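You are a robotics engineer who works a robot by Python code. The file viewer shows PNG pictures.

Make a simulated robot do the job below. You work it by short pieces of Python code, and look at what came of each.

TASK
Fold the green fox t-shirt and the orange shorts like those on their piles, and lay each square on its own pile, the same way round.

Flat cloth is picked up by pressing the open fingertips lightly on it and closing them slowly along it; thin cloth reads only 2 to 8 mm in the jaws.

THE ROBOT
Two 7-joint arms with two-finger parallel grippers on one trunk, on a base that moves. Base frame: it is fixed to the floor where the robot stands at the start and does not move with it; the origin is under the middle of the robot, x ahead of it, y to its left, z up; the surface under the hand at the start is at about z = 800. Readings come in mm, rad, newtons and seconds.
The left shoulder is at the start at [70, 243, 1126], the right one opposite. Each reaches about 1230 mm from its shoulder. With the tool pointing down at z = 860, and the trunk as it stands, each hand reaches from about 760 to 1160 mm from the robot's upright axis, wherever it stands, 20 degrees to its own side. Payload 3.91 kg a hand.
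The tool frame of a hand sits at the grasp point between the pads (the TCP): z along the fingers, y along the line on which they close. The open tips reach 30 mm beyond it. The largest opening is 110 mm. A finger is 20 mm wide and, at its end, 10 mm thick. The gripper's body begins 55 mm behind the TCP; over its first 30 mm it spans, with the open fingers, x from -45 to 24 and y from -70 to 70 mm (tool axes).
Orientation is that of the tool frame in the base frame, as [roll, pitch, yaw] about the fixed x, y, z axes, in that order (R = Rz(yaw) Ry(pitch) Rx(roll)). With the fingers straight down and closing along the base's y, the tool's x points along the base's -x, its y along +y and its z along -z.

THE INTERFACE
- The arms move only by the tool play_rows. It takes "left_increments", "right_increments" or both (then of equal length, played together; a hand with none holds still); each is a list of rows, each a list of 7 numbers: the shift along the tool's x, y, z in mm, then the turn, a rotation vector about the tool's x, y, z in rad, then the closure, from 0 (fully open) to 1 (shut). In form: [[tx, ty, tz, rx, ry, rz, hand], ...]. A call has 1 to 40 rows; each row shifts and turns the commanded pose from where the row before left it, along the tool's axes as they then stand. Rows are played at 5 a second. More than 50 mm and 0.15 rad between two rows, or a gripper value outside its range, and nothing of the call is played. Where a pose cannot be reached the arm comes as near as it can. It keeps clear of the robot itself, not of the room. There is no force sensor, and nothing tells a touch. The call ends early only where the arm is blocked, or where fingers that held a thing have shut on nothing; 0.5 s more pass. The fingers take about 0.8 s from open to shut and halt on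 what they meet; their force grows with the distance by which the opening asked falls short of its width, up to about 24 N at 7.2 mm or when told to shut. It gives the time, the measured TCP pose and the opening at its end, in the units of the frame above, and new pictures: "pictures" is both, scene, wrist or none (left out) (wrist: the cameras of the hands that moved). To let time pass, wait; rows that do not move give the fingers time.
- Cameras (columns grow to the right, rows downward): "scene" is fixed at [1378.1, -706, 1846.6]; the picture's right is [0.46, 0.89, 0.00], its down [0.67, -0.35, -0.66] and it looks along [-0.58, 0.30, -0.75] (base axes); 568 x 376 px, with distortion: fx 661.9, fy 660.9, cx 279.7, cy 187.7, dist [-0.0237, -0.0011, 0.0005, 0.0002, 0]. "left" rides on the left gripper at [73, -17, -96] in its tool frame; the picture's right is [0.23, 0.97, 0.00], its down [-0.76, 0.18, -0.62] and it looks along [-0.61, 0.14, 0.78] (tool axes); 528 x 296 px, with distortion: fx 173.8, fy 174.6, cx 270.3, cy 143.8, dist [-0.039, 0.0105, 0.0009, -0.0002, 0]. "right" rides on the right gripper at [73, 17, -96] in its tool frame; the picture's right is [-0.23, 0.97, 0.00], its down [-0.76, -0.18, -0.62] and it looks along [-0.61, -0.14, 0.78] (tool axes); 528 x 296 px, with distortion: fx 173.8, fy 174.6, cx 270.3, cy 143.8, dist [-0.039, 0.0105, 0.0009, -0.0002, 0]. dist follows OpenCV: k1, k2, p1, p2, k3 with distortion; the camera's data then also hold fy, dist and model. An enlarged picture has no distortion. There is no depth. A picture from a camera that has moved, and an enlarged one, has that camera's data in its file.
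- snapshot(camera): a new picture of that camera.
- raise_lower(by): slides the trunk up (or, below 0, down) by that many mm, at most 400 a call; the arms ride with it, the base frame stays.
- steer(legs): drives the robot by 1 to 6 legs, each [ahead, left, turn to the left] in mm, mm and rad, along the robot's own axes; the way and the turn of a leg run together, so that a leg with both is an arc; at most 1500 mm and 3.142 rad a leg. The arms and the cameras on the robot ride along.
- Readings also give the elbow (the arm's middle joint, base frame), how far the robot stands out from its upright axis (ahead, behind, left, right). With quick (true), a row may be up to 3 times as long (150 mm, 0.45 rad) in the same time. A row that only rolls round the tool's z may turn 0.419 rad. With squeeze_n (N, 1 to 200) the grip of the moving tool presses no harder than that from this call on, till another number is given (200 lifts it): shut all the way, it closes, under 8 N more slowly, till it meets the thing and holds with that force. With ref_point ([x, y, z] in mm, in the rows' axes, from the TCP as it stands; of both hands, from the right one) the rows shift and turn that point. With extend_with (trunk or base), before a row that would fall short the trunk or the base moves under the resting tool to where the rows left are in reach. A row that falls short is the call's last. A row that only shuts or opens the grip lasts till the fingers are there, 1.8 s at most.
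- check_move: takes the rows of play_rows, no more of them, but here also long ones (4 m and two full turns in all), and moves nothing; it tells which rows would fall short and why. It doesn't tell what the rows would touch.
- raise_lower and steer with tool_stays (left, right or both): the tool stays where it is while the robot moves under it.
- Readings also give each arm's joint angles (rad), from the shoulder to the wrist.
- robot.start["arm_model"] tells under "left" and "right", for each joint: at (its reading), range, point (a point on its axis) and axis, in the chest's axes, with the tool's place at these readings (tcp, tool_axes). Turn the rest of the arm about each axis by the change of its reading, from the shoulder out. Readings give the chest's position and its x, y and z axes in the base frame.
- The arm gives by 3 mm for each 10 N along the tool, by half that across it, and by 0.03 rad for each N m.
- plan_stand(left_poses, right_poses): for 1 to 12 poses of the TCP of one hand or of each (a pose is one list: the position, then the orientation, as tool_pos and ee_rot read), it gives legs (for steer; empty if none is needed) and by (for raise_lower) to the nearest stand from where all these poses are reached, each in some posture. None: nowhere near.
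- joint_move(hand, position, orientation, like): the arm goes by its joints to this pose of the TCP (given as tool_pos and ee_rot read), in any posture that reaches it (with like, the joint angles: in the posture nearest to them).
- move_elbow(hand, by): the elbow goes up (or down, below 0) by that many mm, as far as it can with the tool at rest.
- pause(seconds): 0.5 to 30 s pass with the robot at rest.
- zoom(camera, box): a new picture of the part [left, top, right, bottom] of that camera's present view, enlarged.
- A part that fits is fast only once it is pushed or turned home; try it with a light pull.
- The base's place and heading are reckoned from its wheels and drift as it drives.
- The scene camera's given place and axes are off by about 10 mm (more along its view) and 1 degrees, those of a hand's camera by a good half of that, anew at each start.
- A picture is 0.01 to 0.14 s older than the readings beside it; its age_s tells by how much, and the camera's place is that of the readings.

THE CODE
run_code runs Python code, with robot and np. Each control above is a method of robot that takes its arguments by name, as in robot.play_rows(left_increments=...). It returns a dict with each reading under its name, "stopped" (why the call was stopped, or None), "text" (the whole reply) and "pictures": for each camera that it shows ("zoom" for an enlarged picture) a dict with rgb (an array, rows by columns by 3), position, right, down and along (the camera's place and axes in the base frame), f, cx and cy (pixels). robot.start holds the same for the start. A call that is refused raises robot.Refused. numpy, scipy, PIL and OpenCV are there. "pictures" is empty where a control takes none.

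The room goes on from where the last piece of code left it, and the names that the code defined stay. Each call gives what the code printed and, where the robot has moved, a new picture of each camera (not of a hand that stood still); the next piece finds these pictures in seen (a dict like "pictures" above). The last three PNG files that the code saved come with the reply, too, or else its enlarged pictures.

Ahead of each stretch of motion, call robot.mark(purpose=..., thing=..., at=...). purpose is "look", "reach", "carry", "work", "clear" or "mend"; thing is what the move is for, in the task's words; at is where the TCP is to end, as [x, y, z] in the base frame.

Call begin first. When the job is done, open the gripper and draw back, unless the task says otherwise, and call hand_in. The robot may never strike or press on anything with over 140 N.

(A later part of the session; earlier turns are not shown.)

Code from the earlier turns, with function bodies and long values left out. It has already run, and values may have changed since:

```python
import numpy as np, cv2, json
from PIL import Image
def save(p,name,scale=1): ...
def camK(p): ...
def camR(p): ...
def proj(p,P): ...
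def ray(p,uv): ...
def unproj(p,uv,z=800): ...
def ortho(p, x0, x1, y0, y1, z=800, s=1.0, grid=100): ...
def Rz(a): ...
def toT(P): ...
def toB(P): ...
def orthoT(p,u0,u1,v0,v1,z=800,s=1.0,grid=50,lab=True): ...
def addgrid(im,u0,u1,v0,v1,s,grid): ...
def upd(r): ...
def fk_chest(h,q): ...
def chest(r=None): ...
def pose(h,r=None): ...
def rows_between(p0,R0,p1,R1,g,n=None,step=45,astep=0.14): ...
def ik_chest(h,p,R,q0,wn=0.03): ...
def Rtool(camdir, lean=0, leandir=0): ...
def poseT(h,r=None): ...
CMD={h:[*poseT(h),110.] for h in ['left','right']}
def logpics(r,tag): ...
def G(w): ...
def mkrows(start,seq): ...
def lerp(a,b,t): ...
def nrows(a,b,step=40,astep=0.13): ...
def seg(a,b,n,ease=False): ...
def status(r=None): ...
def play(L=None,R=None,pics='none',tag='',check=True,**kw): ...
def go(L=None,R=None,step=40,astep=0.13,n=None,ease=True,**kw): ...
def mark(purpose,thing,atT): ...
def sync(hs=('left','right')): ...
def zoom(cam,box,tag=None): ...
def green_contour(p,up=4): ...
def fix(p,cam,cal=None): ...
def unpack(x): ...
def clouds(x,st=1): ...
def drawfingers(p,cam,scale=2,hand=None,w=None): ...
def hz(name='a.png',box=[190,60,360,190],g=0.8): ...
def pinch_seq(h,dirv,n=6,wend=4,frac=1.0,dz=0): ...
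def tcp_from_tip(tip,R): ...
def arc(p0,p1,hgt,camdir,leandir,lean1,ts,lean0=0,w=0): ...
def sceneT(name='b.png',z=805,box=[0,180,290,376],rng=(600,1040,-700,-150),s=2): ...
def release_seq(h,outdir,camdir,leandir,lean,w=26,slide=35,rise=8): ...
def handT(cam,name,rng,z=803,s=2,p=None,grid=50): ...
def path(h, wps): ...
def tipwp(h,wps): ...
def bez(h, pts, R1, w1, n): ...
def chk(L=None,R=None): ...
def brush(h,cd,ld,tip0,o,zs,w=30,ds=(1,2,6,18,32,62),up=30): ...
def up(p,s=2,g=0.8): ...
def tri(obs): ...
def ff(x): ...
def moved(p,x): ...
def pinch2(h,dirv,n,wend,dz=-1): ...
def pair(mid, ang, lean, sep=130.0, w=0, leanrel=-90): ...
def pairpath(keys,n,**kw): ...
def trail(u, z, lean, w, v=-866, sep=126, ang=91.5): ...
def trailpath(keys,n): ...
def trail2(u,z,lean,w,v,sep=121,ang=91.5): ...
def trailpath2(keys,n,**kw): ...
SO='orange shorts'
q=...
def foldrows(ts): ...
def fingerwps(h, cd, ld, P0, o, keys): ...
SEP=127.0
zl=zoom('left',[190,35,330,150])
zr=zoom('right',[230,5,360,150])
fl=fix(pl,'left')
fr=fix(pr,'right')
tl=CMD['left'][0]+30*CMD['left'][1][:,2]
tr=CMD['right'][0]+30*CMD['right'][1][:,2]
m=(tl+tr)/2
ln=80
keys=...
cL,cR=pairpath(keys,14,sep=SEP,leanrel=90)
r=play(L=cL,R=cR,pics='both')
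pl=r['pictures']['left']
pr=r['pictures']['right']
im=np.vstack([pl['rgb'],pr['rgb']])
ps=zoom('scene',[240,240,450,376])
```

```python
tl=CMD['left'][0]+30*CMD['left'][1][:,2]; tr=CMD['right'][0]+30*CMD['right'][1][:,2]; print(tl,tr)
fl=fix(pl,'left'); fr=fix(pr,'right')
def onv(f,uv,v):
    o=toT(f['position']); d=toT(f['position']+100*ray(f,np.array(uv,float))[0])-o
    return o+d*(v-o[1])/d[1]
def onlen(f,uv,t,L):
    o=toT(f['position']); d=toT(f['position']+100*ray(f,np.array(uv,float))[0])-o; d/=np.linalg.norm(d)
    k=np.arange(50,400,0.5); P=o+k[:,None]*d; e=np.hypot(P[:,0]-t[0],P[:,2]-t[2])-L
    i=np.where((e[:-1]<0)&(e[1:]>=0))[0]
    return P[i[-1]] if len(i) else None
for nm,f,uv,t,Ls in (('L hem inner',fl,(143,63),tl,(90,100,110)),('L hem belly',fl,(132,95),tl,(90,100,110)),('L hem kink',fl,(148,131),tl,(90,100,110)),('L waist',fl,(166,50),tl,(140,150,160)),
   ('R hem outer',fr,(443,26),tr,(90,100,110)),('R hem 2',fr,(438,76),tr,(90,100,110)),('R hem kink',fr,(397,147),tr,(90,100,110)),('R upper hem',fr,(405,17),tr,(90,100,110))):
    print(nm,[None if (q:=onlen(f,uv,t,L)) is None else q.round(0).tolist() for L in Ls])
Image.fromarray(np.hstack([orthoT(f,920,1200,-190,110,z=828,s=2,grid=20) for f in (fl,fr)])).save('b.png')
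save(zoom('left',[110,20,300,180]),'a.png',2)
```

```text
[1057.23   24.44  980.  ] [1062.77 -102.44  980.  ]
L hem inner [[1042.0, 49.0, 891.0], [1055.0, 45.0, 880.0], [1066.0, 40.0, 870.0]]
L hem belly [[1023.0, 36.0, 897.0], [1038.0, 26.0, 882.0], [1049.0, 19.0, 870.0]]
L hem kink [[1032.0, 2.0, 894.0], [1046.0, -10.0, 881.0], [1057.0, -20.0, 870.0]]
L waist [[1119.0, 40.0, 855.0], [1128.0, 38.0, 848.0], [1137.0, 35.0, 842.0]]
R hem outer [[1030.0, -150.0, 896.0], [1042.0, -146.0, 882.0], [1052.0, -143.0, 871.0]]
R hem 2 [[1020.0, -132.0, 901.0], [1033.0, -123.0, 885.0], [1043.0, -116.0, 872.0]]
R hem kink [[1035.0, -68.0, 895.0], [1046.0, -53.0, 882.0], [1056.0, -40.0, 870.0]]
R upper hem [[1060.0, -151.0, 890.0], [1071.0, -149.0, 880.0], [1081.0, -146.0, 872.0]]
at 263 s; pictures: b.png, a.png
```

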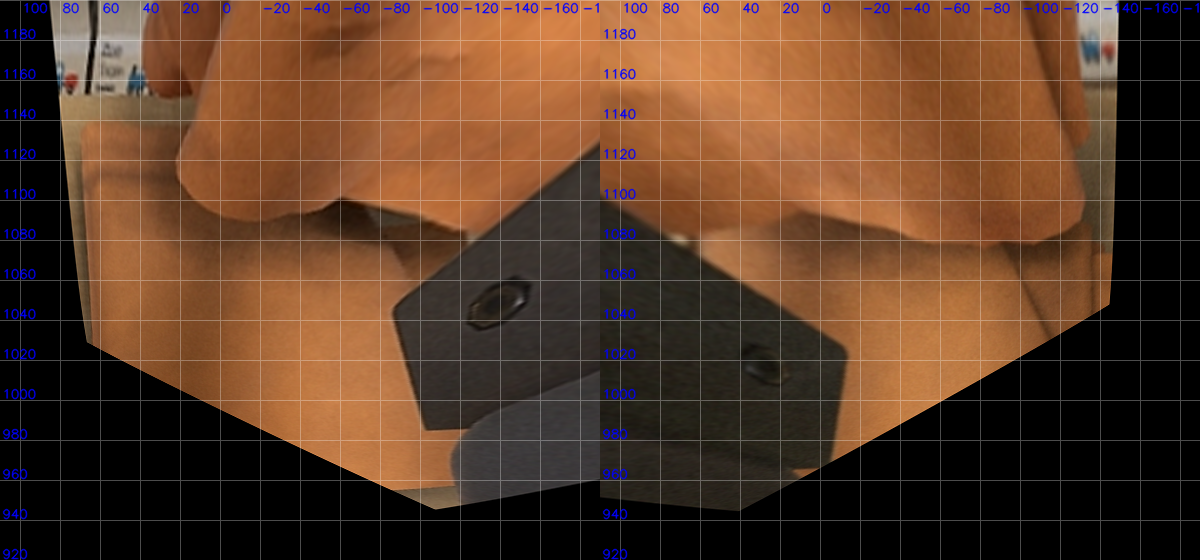

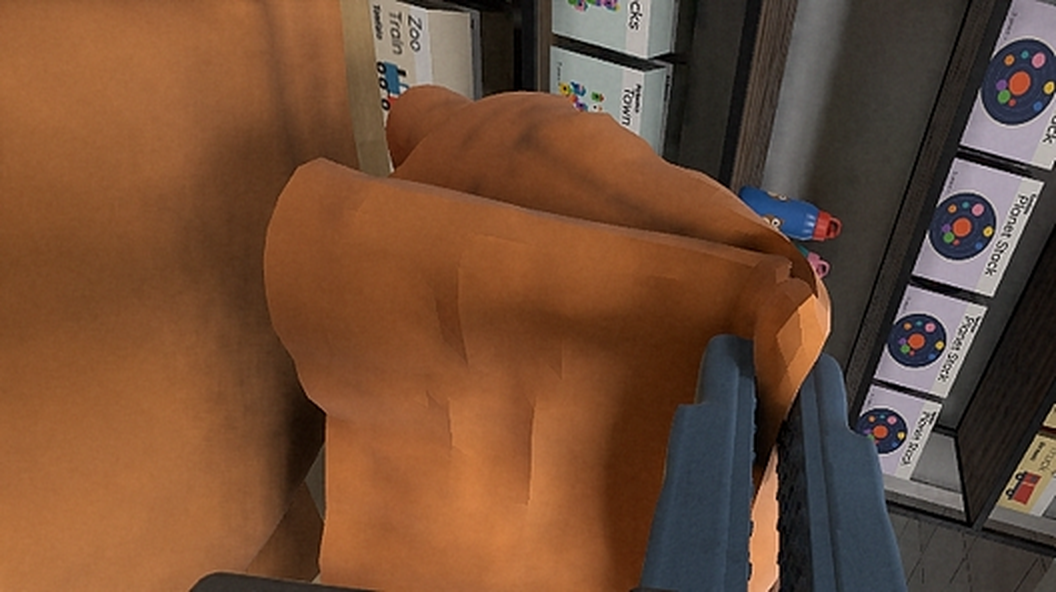

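```python
k2=[(0,1060,-39,980,92.5,80),(0.5,1085,-38,968,92.5,80),(1,1096,-37,934,92.5,80)]
dL,dR=pairpath(k2,6,sep=SEP,leanrel=90)
mark('carry',SO,[950,24,858])
r=play(L=dL,R=dR,pics='both'); status()
def two(name='a.png',bl=[60,10,310,190],br=[250,0,500,180]):
    a=zoom('left',bl); b=zoom('right',br); im=np.vstack([a['rgb'],b['rgb']]); im=(255*(im/255.)**0.8).astype(np.uint8)
    Image.fromarray(im).resize((im.shape[1]*2,im.shape[0]*2),Image.LANCZOS).save(name); return a,b
a,b=two()
```

```text
left at [1064.1   24.6  940.3] cmd [1063.7   25.2  939.2] rot err [ 0.12 -0.19 -0.19] w 7.6 q [ 1.8   0.88 -2.15  1.98 -0.07 -1.07  0.39]
right at [1069.3  -99.8  938.4] cmd [1069.3 -101.7  939.2] rot err [-0.29 -0.03  0.31] w 9.7 q [ 1.74  0.18 -2.05  1.7   0.2  -1.36  0.44]
t 264.4 stopped None
at 265 s; pictures: scene, right, left, a.png
```

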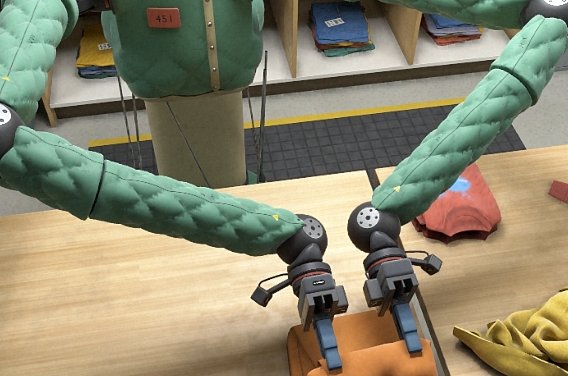

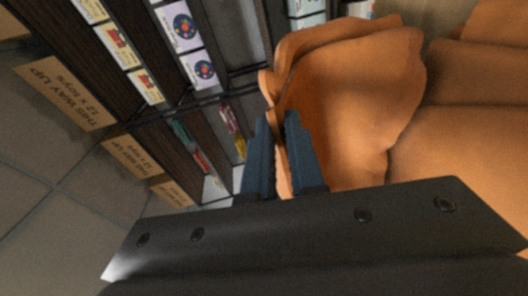

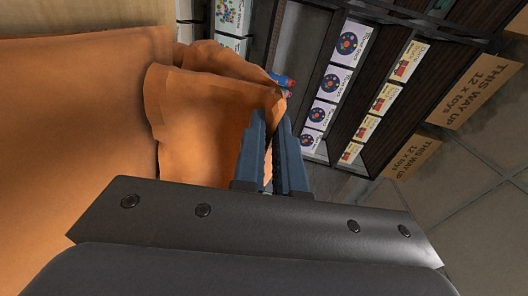

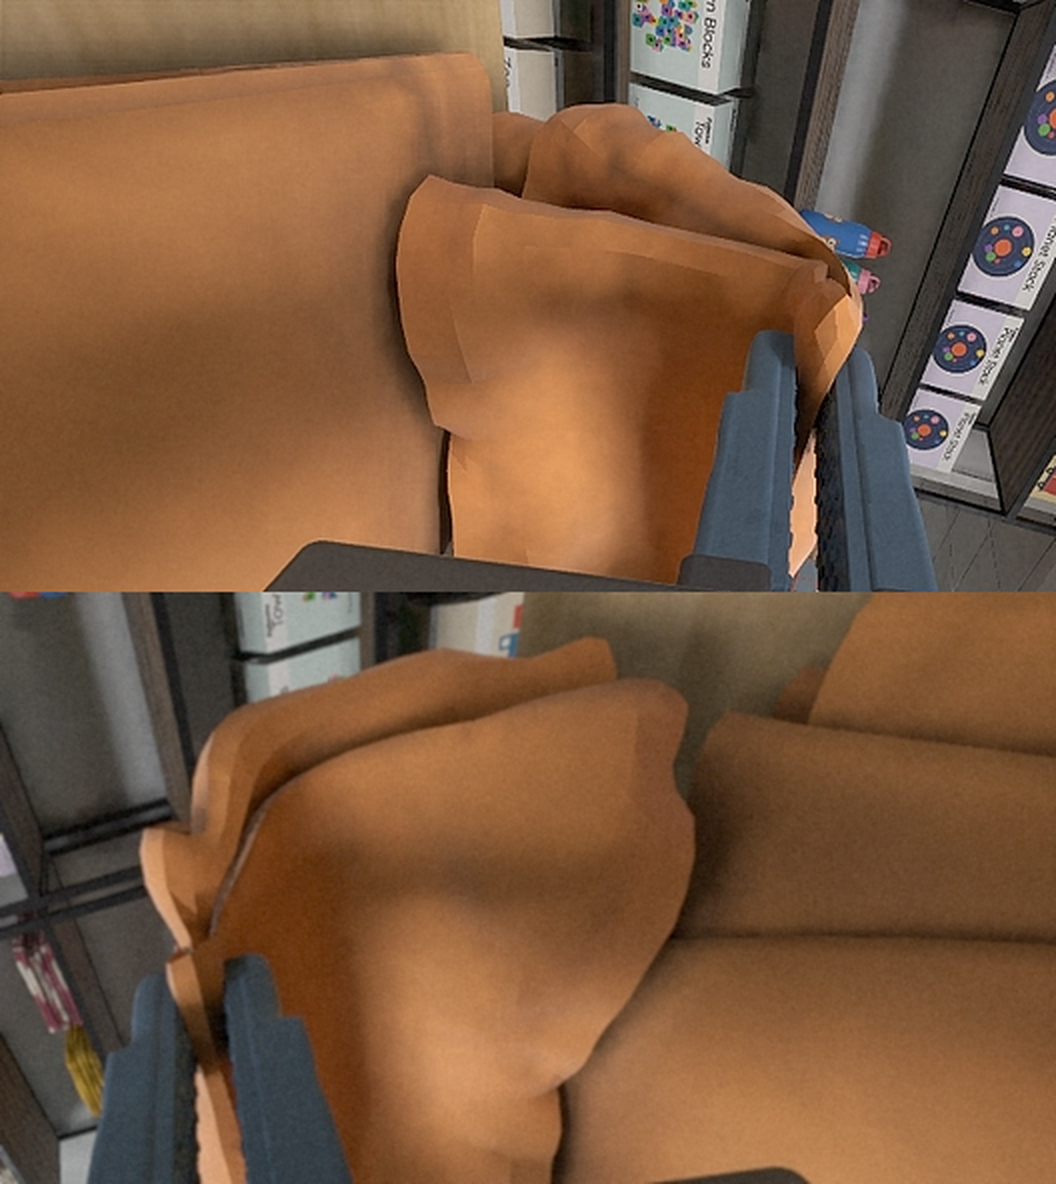

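```python
Image.fromarray(np.hstack([orthoT(fix(p,c),980,1200,-190,110,z=829,s=2,grid=20) for p,c in ((r['pictures']['left'],'left'),(r['pictures']['right'],'right'))])).save('c.png')
k2=[(0,1096,-37,934,92.5,80),(0.5,1072,-37,933,92.5,80),(1,1046,-37,921,92.5,79)]
dL,dR=pairpath(k2,5,sep=SEP,leanrel=90)
r=play(L=dL,R=dR,pics='both'); status()
a,b=two()
Image.fromarray(np.hstack([orthoT(fix(p,c),940,1200,-190,110,z=829,s=2,grid=20) for p,c in ((r['pictures']['left'],'left'),(r['pictures']['right'],'right'))])).save('b.png')
```

```text
left at [1014.2   23.8  928.2] cmd [1013.8   25.2  926.7] rot err [ 0.25 -0.38  0.1 ] w 7.6 q [ 1.8   0.92 -2.17  2.08 -0.08 -1.14  0.39]
right at [1019.7 -100.4  926.2] cmd [1019.3 -101.7  926.7] rot err [-0.12  0.06  0.02] w 9.7 q [ 1.74  0.18 -2.05  1.8   0.21 -1.45  0.46]
t 266.4 stopped None
at 266 s; pictures: scene, right, left, c.png, a.png, b.png
```

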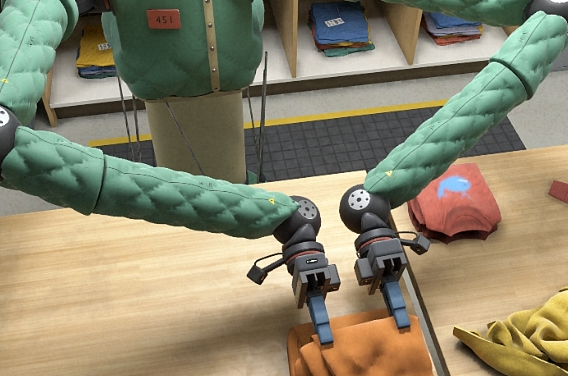

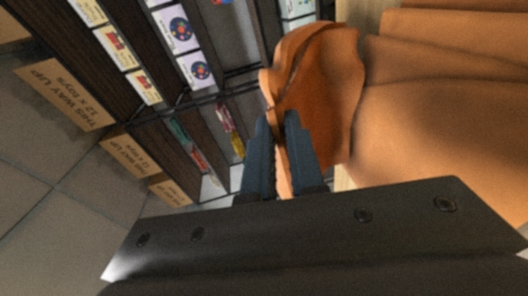

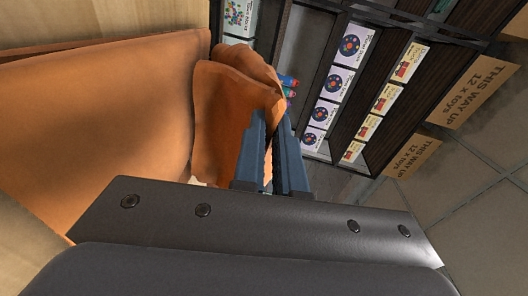

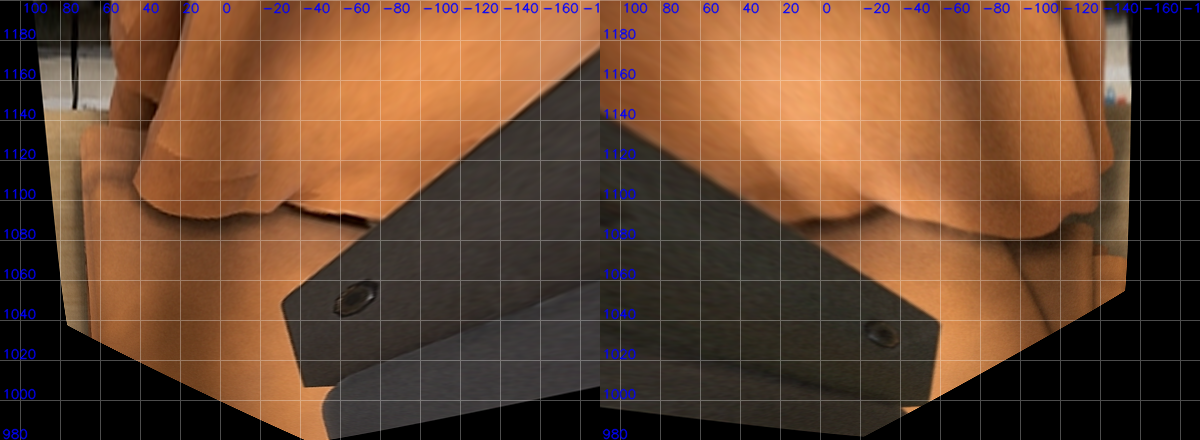

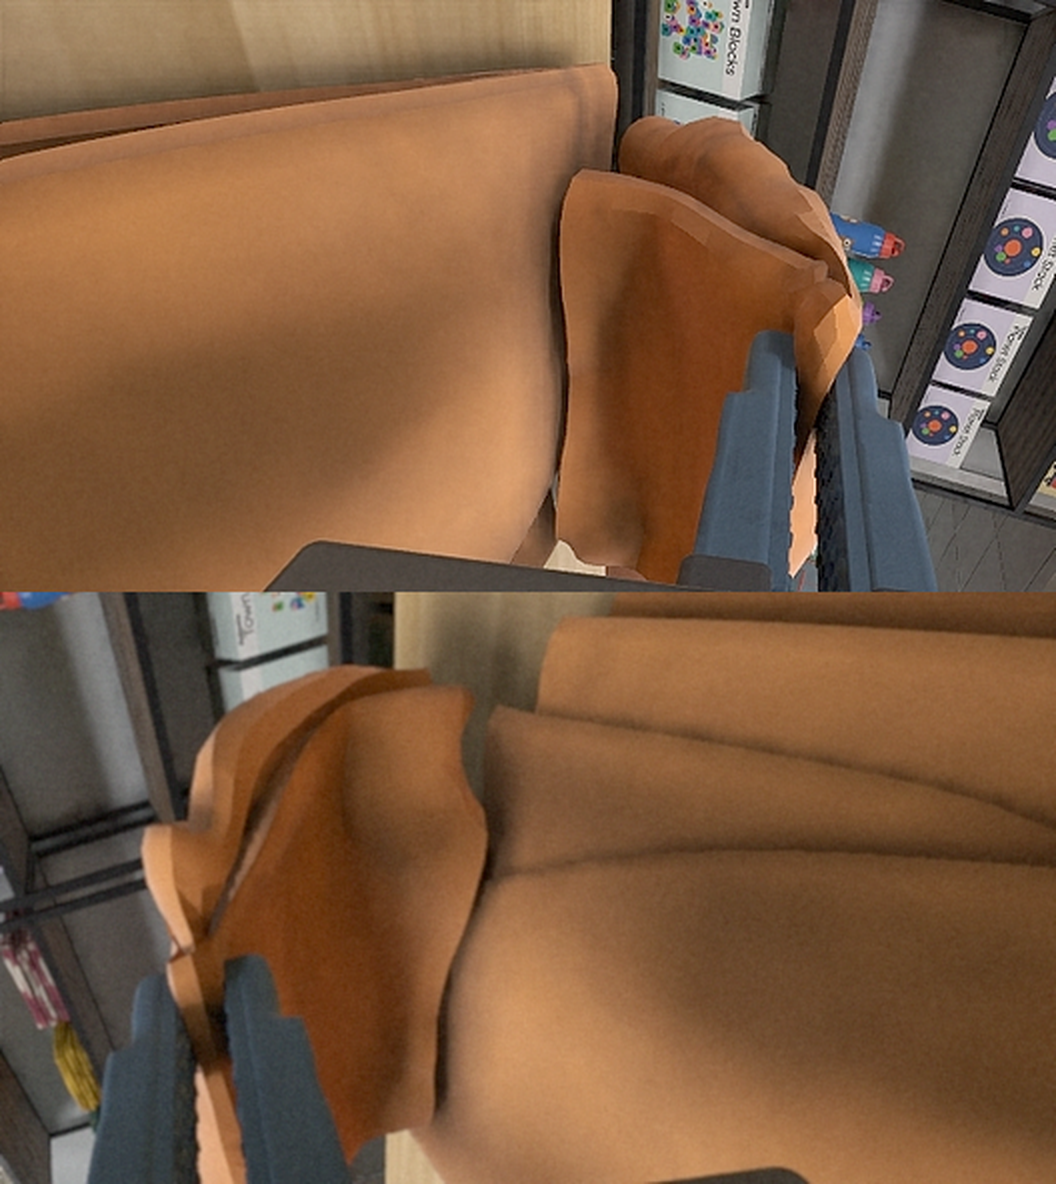

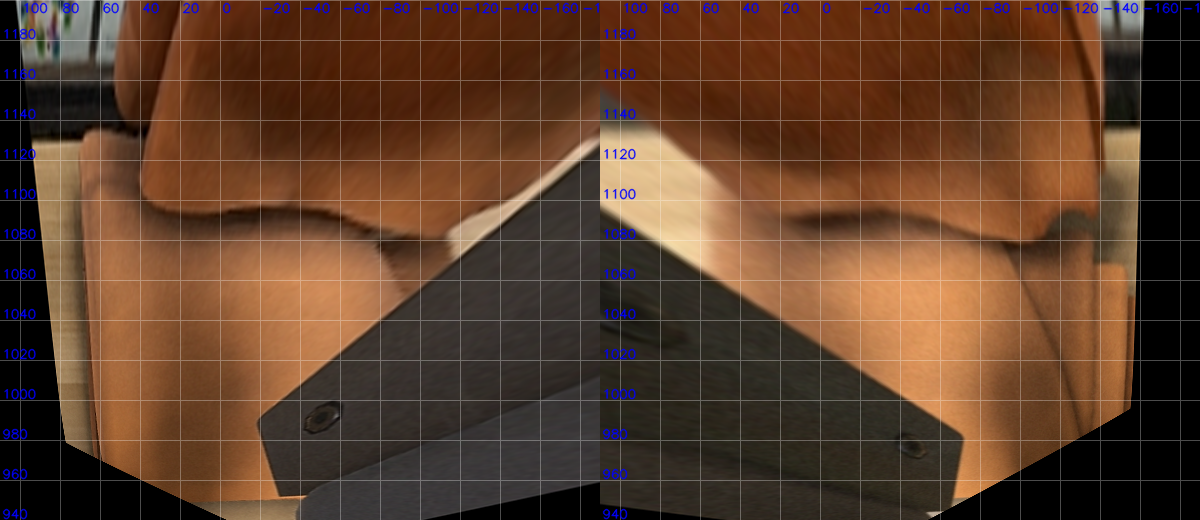

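```python
k2=[(0,1046,-37,921,92.5,79),(1,1018,-32,902,92.7,76),(2,995,-30,873,93,70),(3,979,-30,846,93,64)]
dL,dR=pairpath(k2,9,sep=SEP,leanrel=90)
mark('carry',SO,dL[-1][0])
r=play(L=dL,R=dR,pics='both'); status()
a,b=two(bl=[110,10,360,190],br=[200,0,450,180])
ps=zoom('scene',[260,270,450,376]); save(ps,'c.png',2)
Image.fromarray(orthoT(fix(ps,'scene'),900,1110,-190,110,z=838,s=3,grid=20)).save('b.png')
```

```text
left at [948.8  31.1 860.3] cmd [948.7  32.  859.2] rot err [ 0.02 -0.32  0.12] w 7.6 q [ 1.74  0.98 -2.16  2.17  0.12 -1.12  0.28]
right at [954.9 -93.3 859. ] cmd [955.4 -94.8 859.2] rot err [-0.22 -0.22  0.21] w 9.9 q [ 1.67  0.18 -2.02  1.88  0.39 -1.44  0.43]
t 269.0 stopped None
at 269 s; pictures: scene, right, left, a.png, c.png, b.png
```

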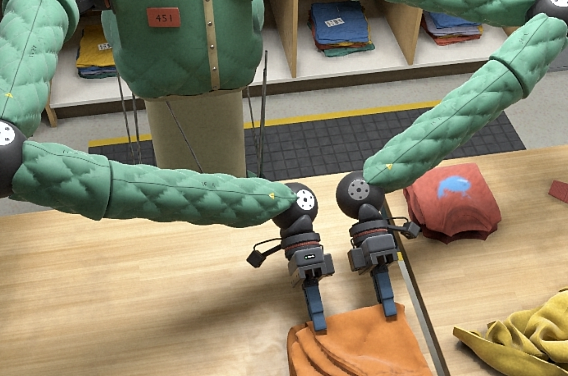

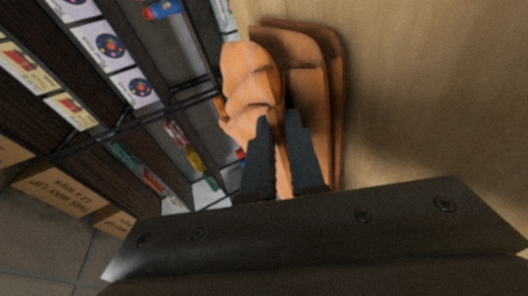

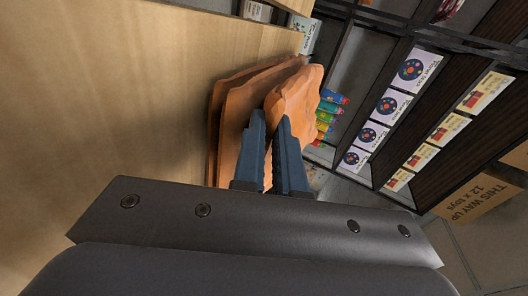

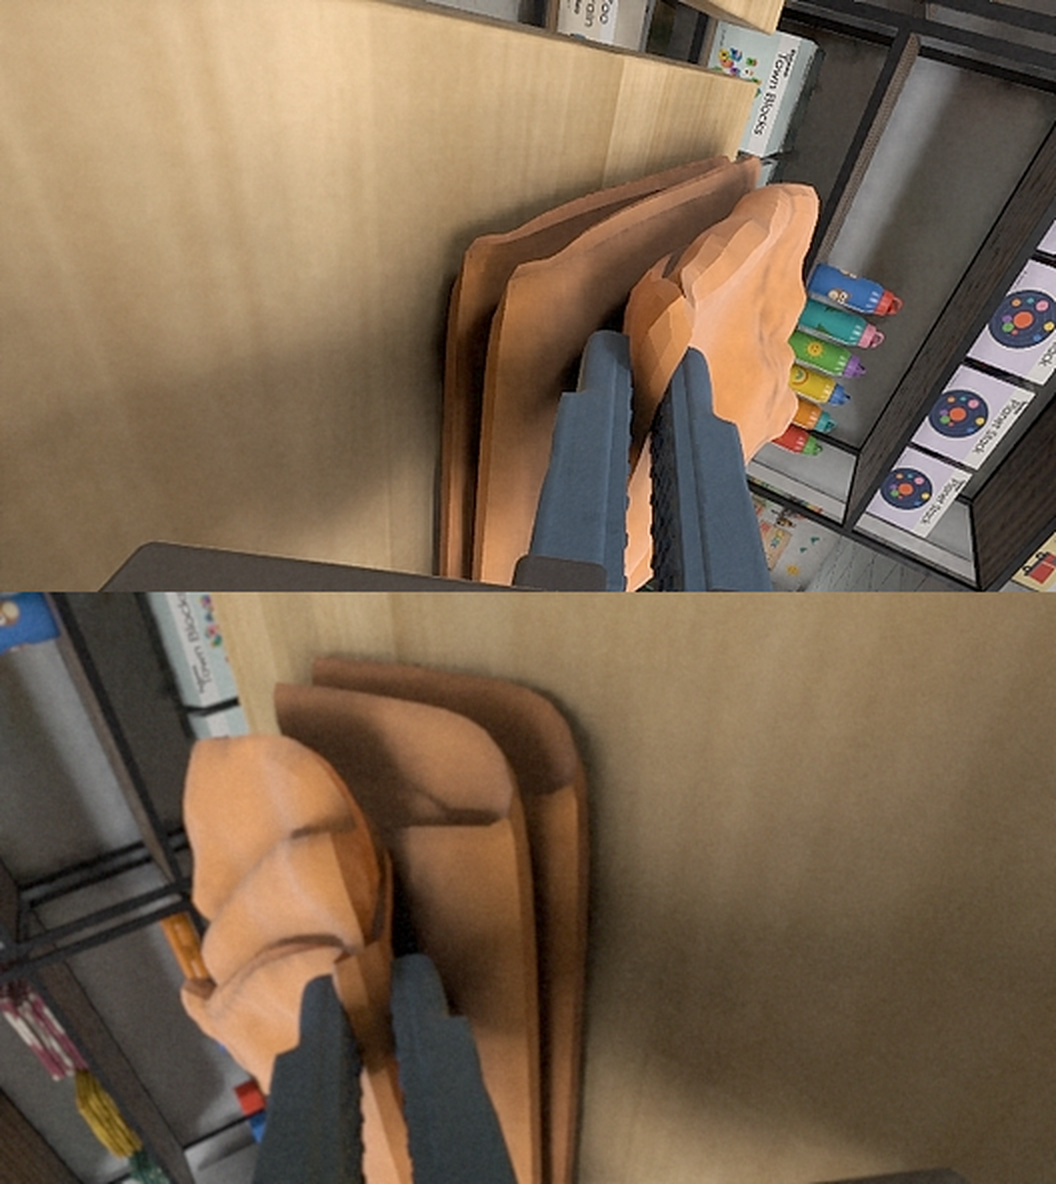

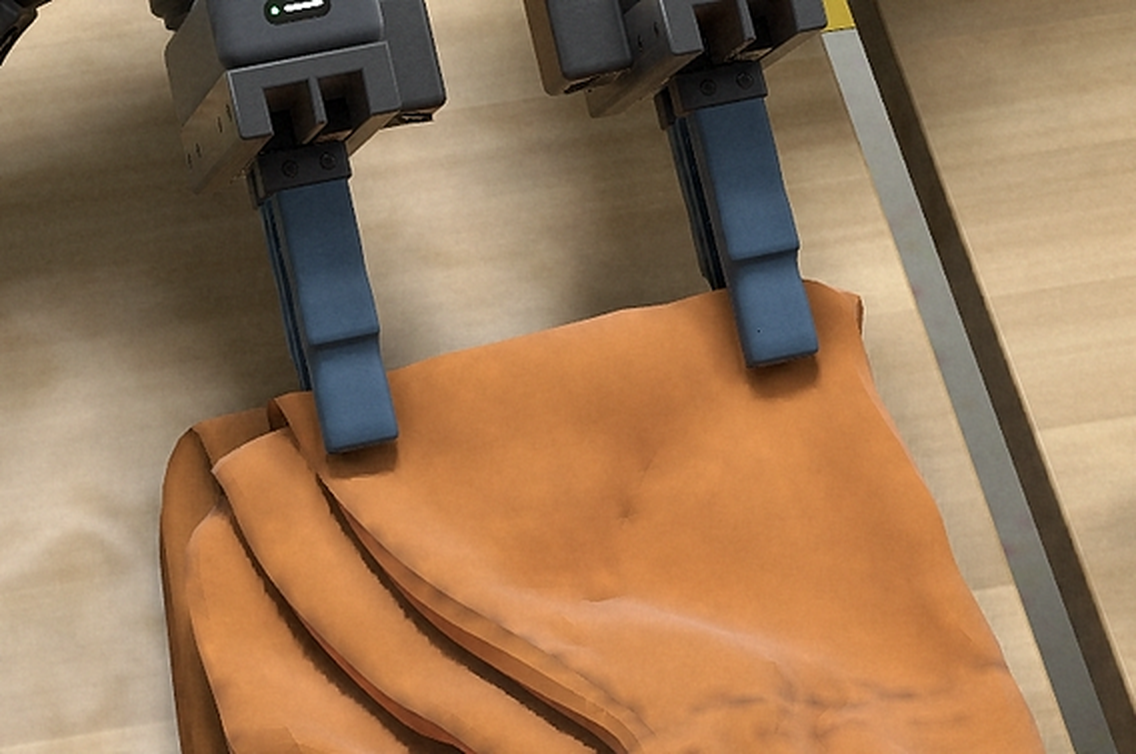

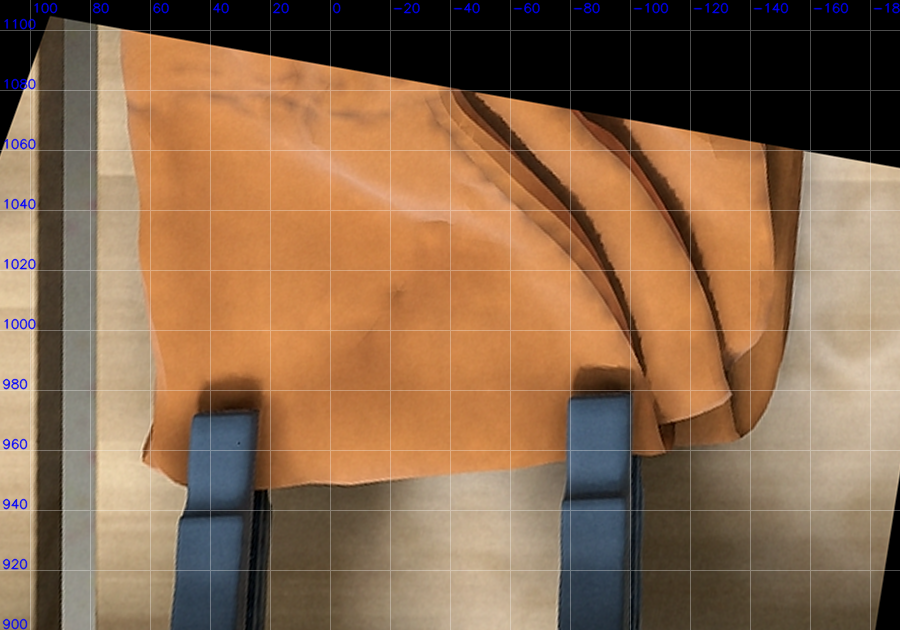

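```python
S={}
for h in ('left','right'):
    p,R,w=CMD[h]; y=R[:,1]*np.sign(R[2,1]); z=R[:,2]; t=p+30*z
    t1=t+y*8; cd=93 if h=='left' else -87
    R2=Rtool(cd,60,183); R3=Rtool(cd,25,183)
    S[h]=tipwp(h,[(t+y*4+[1,0,0],R,18,1),(t1+[1,0,0],R,25,2),(t1+[-16,-0.8,1],R,25,2),(t1+[-42,-2,6],R2,25,2),(t1+[-45,-2,60],R3,25,5)])
mark('clear',SO,S['left'][-1][0])
r=play(L=S['left'],R=S['right'],pics='both'); status()
pl=r['pictures']['left']; pr=r['pictures']['right']
im=np.vstack([pl['rgb'],pr['rgb']]); Image.fromarray(im).resize((im.shape[1]*2,im.shape[0]*2),Image.LANCZOS).save('a.png')
ps=zoom('scene',[260,270,450,376]); save(ps,'c.png',2)
Image.fromarray(orthoT(fix(ps,'scene'),900,1110,-190,110,z=845,s=3,grid=20)).save('b.png')
```

```text
left at [921.4  28.3 941.6] cmd [921.5  30.9 940.4] rot err [ 0.19 -0.41 -0.11] w 25.1 q [ 2.05  0.95 -2.16  2.1   1.26 -1.1  -0.3 ]
right at [927.5 -95.4 939.9] cmd [928.2 -95.9 940.4] rot err [-0.13  0.32 -0.02] w 24.6 q [ 1.74  0.26 -1.77  1.8   1.25 -1.36 -0.01]
t 272.6 stopped None
at 273 s; pictures: scene, right, left, a.png, c.png, b.png
```

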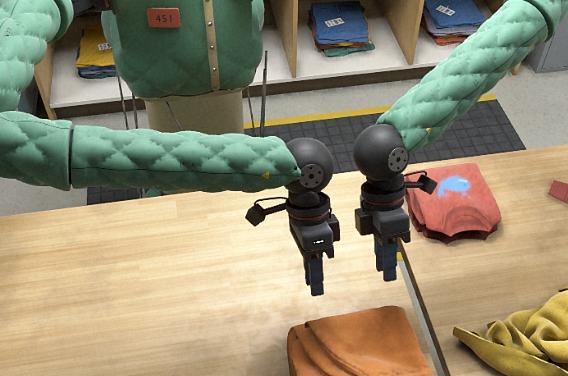

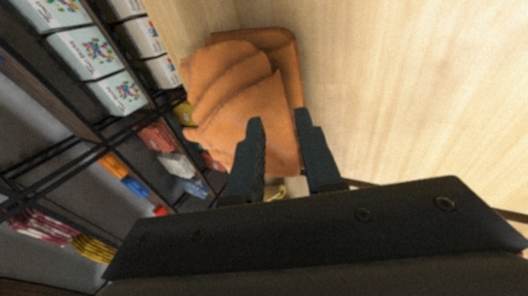

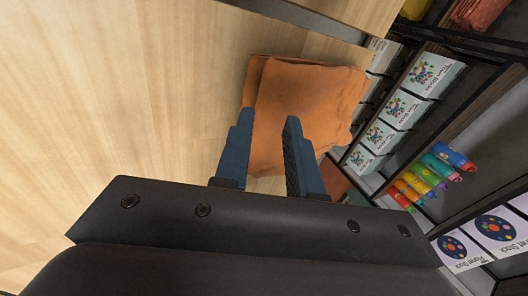

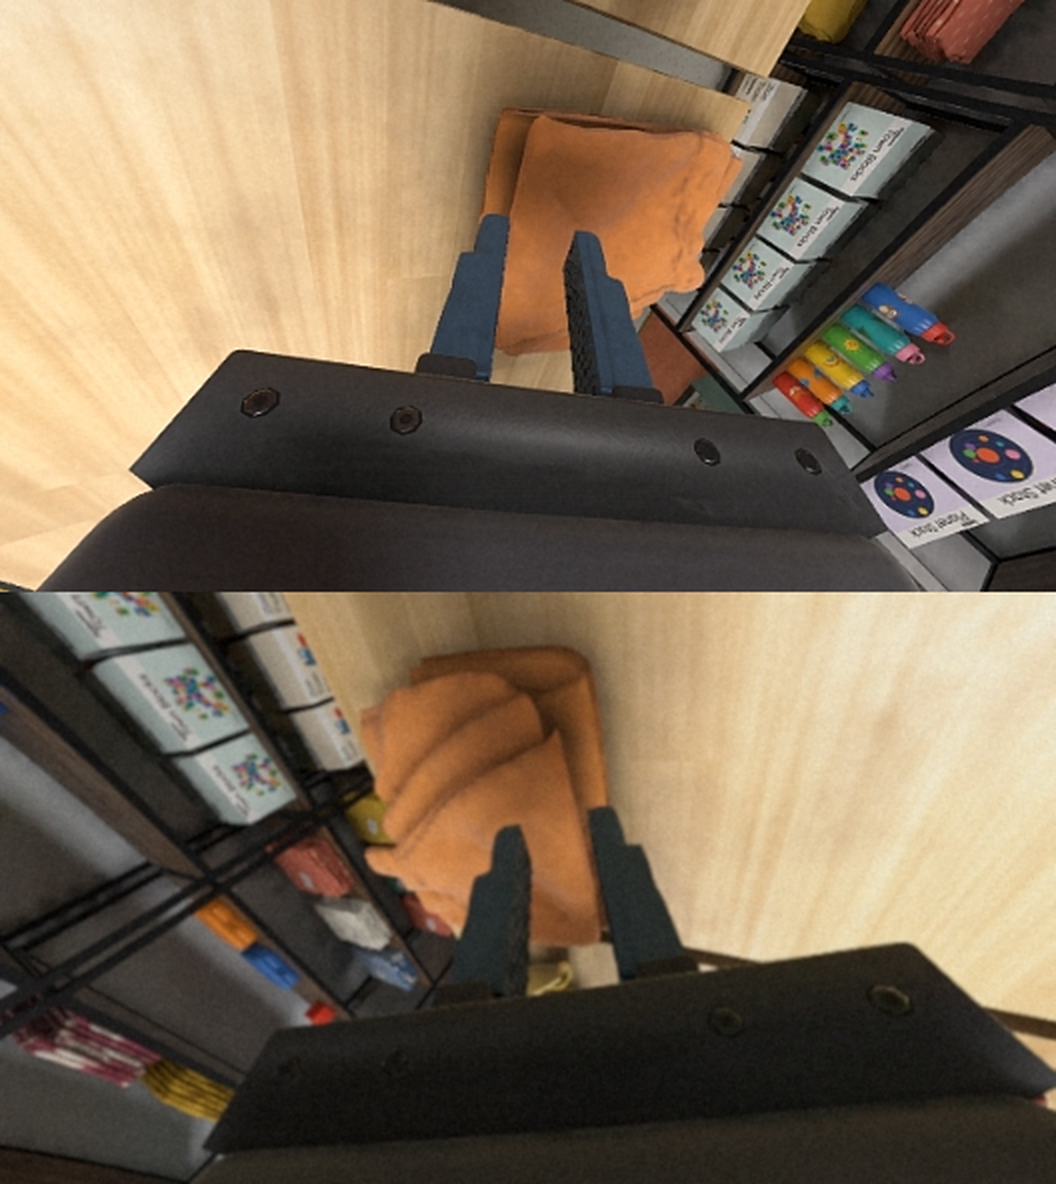

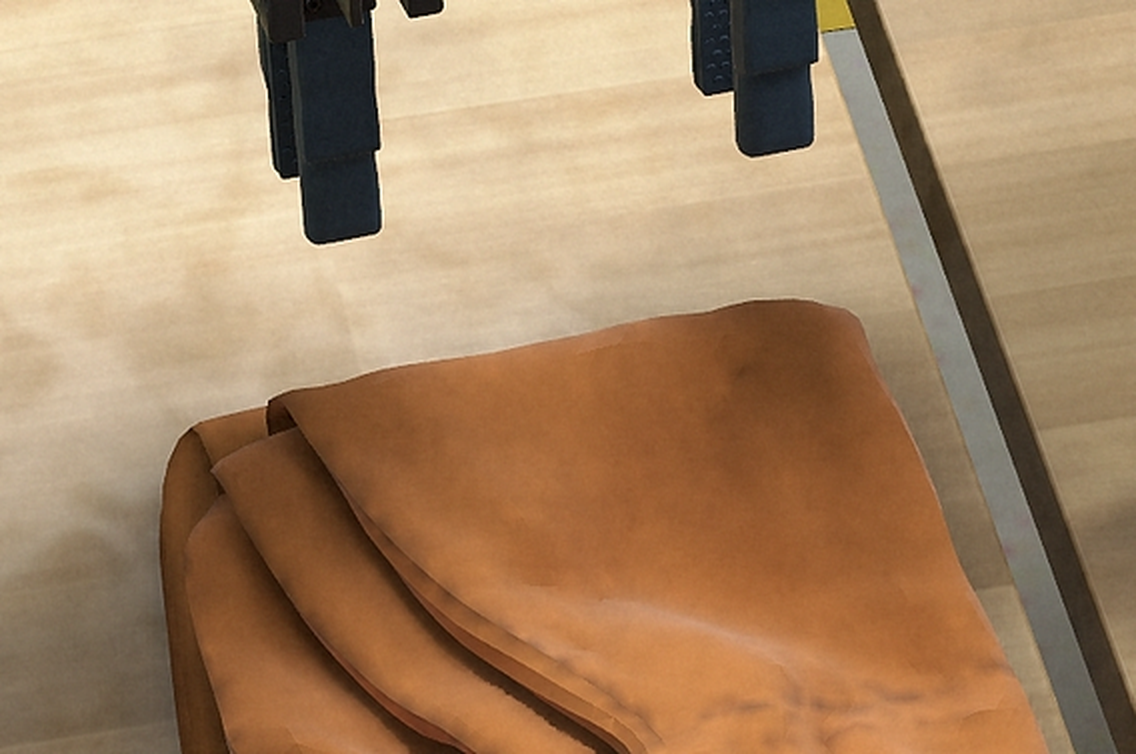

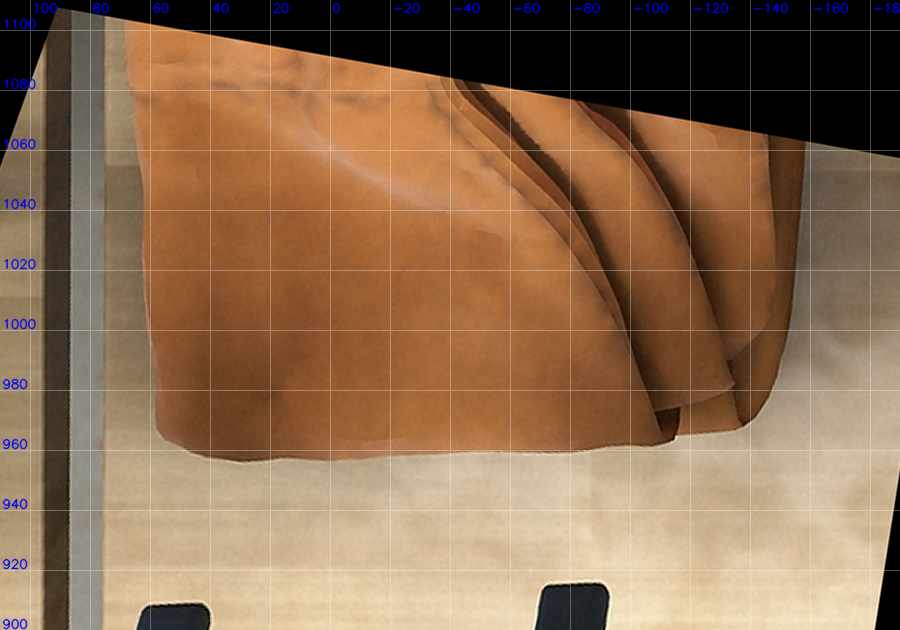

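```python
zl=zoom('left',[230,40,400,190]); zr=zoom('right',[160,20,330,185]); save(zl,'a.png',2); save(zr,'b.png',2)
```

```text
at 273 s; pictures: a.png, b.png
```

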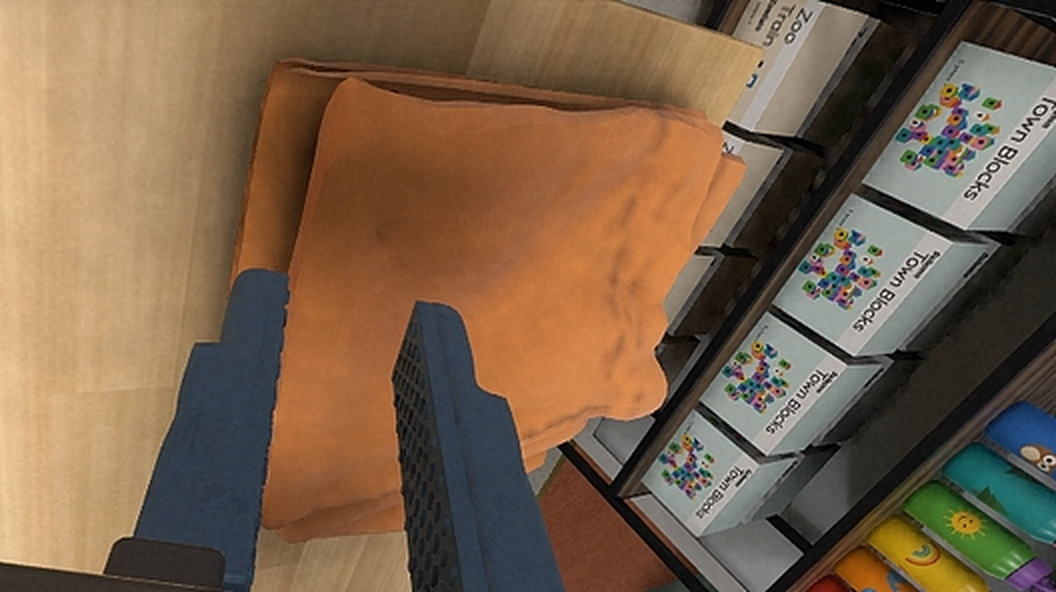

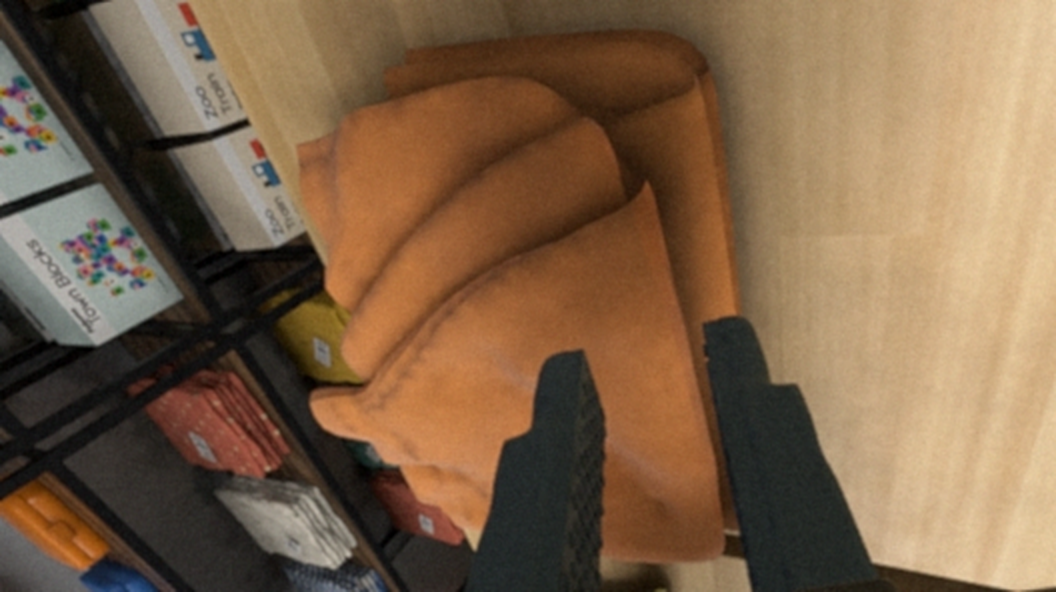

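```python
fl=fix(zl,'left'); fr=fix(zr,'right'); fs=fix(ps,'scene')
print('waist corner',tri([(fl,np.array((664,400))/2),(fr,np.array((311,400))/2)]))
print('band root',tri([(fl,np.array((592,417))/2),(fr,np.array((365,386))/2)]))
print('band root s',tri([(fs,np.array((640,745))/2),(fr,np.array((365,386))/2)]))
print('fold R top',tri([(fs,np.array((285,395))/2),(fr,np.array((647,182))/2)]))
print('fold R 2',tri([(fs,np.array((214,467))/2),(fr,np.array((590,118))/2)]))
print('pile R',tri([(fs,np.array((193,427))/2),(fr,np.array((697,75))/2)]))
print('fold L',tri([(fs,np.array((860,318))/2),(fl,np.array((349,78))/2)]))
for nm,uv in (('leg corner up',(350,112)),('leg corner far',(298,145)),('leg notch',(327,275))):
    print(nm,[toT(unproj(fr,np.array(uv)/2,z)).ravel().round(0).tolist() for z in (830,850,870)])
for nm,uv in (('waist L',(722,132)),('waist L2',(742,160))):
    print(nm,[toT(unproj(fl,np.array(uv)/2,z)).ravel().round(0).tolist() for z in (835,850,870)])
```

```text
waist corner (array([1135.08,  -37.53,  878.57]), [1.0, 1.0])
band root (array([1098.34,  -46.72,  874.61]), [1.0, 1.0])
band root s (array([1096.21,  -45.93,  875.06]), [1.7, 1.7])
fold R top (array([ 964.77, -112.4 ,  846.79]), [2.8, 2.8])
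fold R 2 (array([ 981.07, -133.22,  843.84]), [0.1, 0.1])
pile R (array([ 955.74, -135.27,  821.7 ]), [1.1, 1.1])
fold L (array([963.82,  60.32, 838.32]), [0.3, 0.3])
leg corner up [[1088.0, -141.0, 830.0], [1066.0, -144.0, 850.0], [1044.0, -147.0, 870.0]]
leg corner far [[1124.0, -132.0, 830.0], [1098.0, -136.0, 850.0], [1072.0, -140.0, 870.0]]
leg notch [[1147.0, -76.0, 830.0], [1119.0, -86.0, 850.0], [1091.0, -96.0, 870.0]]
waist L [[1137.0, 65.0, 835.0], [1114.0, 68.0, 850.0], [1084.0, 71.0, 870.0]]
waist L2 [[1160.0, 56.0, 835.0], [1135.0, 60.0, 850.0], [1103.0, 64.0, 870.0]]
at 273 s; pictures: none, as the robot has not moved
```

```python
RL=Rtool(93); RR=Rtool(-87)
sL=bez('left',[(1000,36,945),(1075,42,925)],RL,70,7); sR=bez('right',[(980,-90,945),(1045,-82,925)],RR,56,7)
def ext(h,s,wps):
    c0=CMD[h]; CMD[h]=s[-1]; s2=path(h,wps); CMD[h]=c0; return s+s2
sL=ext('left',sL,[((1075,42,880),RL,70,3),((1075,42,863),RL,70,3)])
sR=ext('right',sR,[((1045,-82,880),RR,56,3),((1045,-82,862),RR,56,3)])
mark('work',SO,sL[-1][0])
r=play(L=sL,R=sR,pics='both'); status()
pl=r['pictures']['left']; pr=r['pictures']['right']
im=np.vstack([pl['rgb'],pr['rgb']]); Image.fromarray(im).resize((im.shape[1]*2,im.shape[0]*2),Image.LANCZOS).save('a.png')
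```

```text
left at [1074.5   39.2  867.8] cmd [1075.   42.  863.] rot err [ 0.19 -0.37  0.  ] w 69.9 q [ 1.83  0.69 -2.1   1.48  1.8  -1.23 -0.82]
right at [1044.9  -81.8  868.1] cmd [1045.  -82.  862.] rot err [ 0.   -0.09 -0.02] w 55.9 q [ 1.58  0.12 -1.71  1.26  1.62 -1.44 -0.48]
t 275.7 stopped None
at 276 s; pictures: scene, right, left, a.png
```

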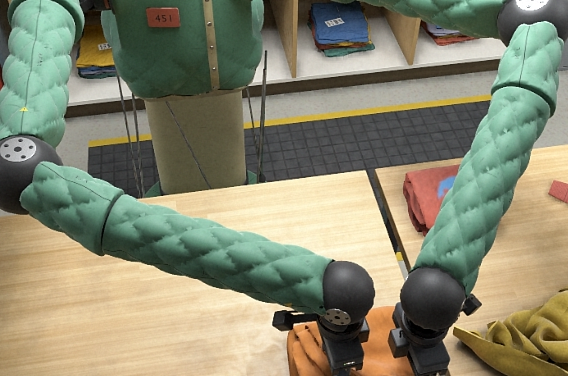

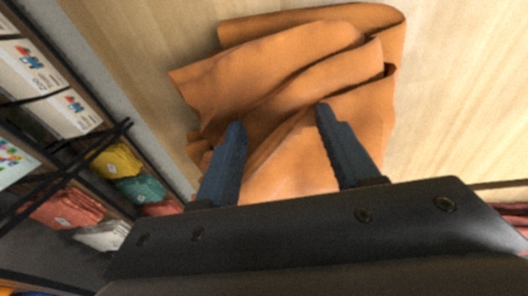

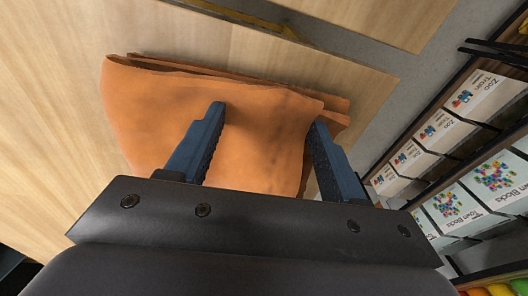

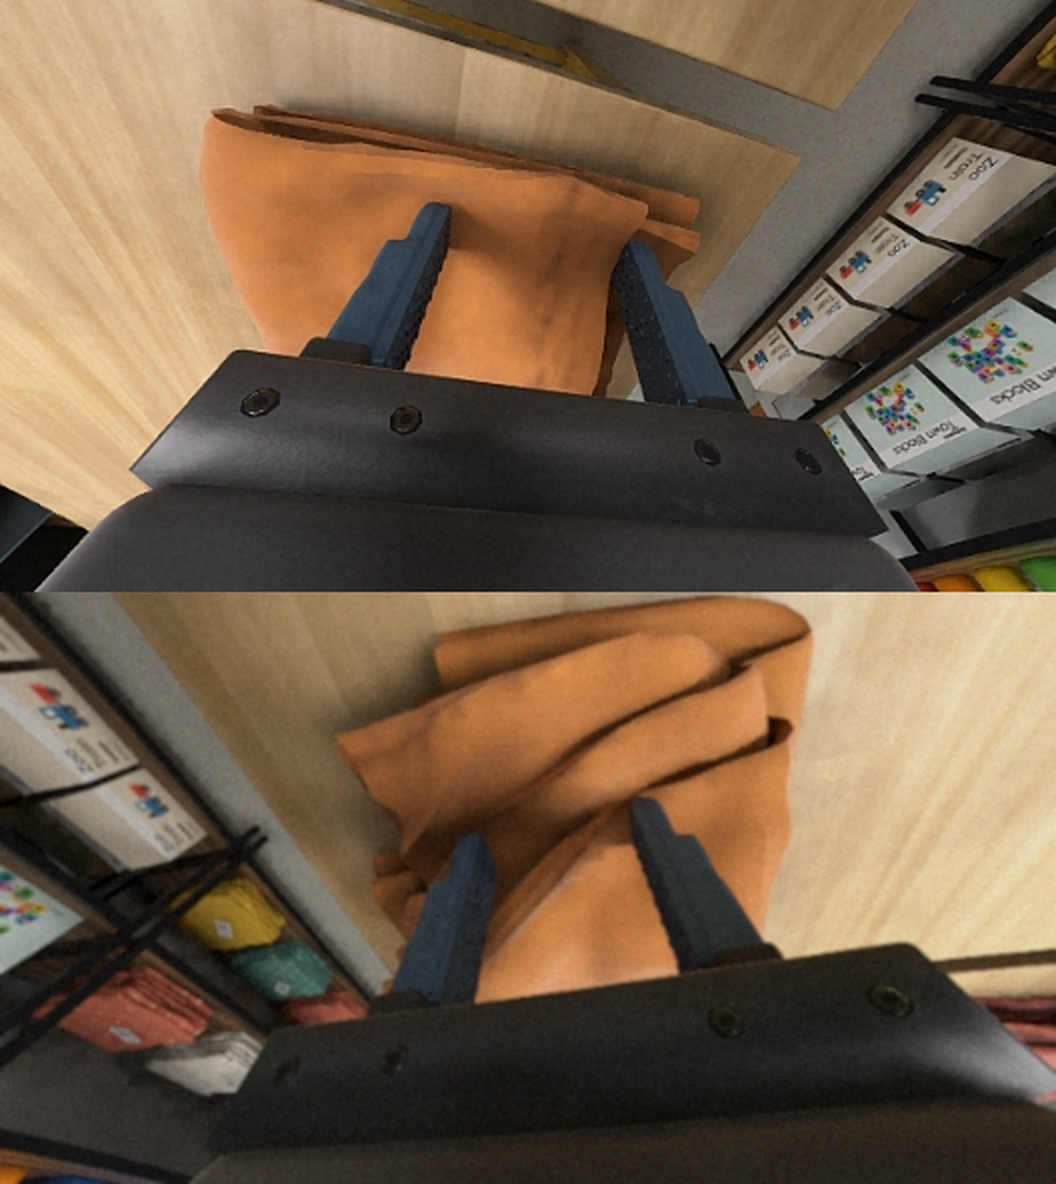

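```python
sL=path('left',[((1075,40,900),RL,66,2),((1072,-4,912),RL,60,2),((1072,-10,890),RL,58,2),((1072,-10,866),RL,58,3)])
sR=path('right',[((1045,-85,900),RR,54,2),((1048,-128,912),RR,46,2),((1048,-133,890),RR,44,2),((1048,-133,858),RR,44,3)])
mark('work',SO,sL[-1][0])
r=play(L=sL,R=sR,pics='both'); status()
pl=r['pictures']['left']; pr=r['pictures']['right']
im=np.vstack([pl['rgb'],pr['rgb']]); Image.fromarray(im).resize((im.shape[1]*2,im.shape[0]*2),Image.LANCZOS).save('a.png')
```

```text
left at [1071.9  -12.4  870.1] cmd [1072.  -10.  866.] rot err [ 0.02 -0.38 -0.11] w 57.0 q [ 1.83  0.63 -2.09  1.5   1.81 -1.22 -0.75]
right at [1047.3 -133.1  863.9] cmd [1048. -133.  858.] rot err [ 0.01 -0.21  0.09] w 42.8 q [ 1.58  0.21 -1.71  1.33  1.6  -1.43 -0.5 ]
t 277.9 stopped None
at 278 s; pictures: scene, right, left, a.png
```

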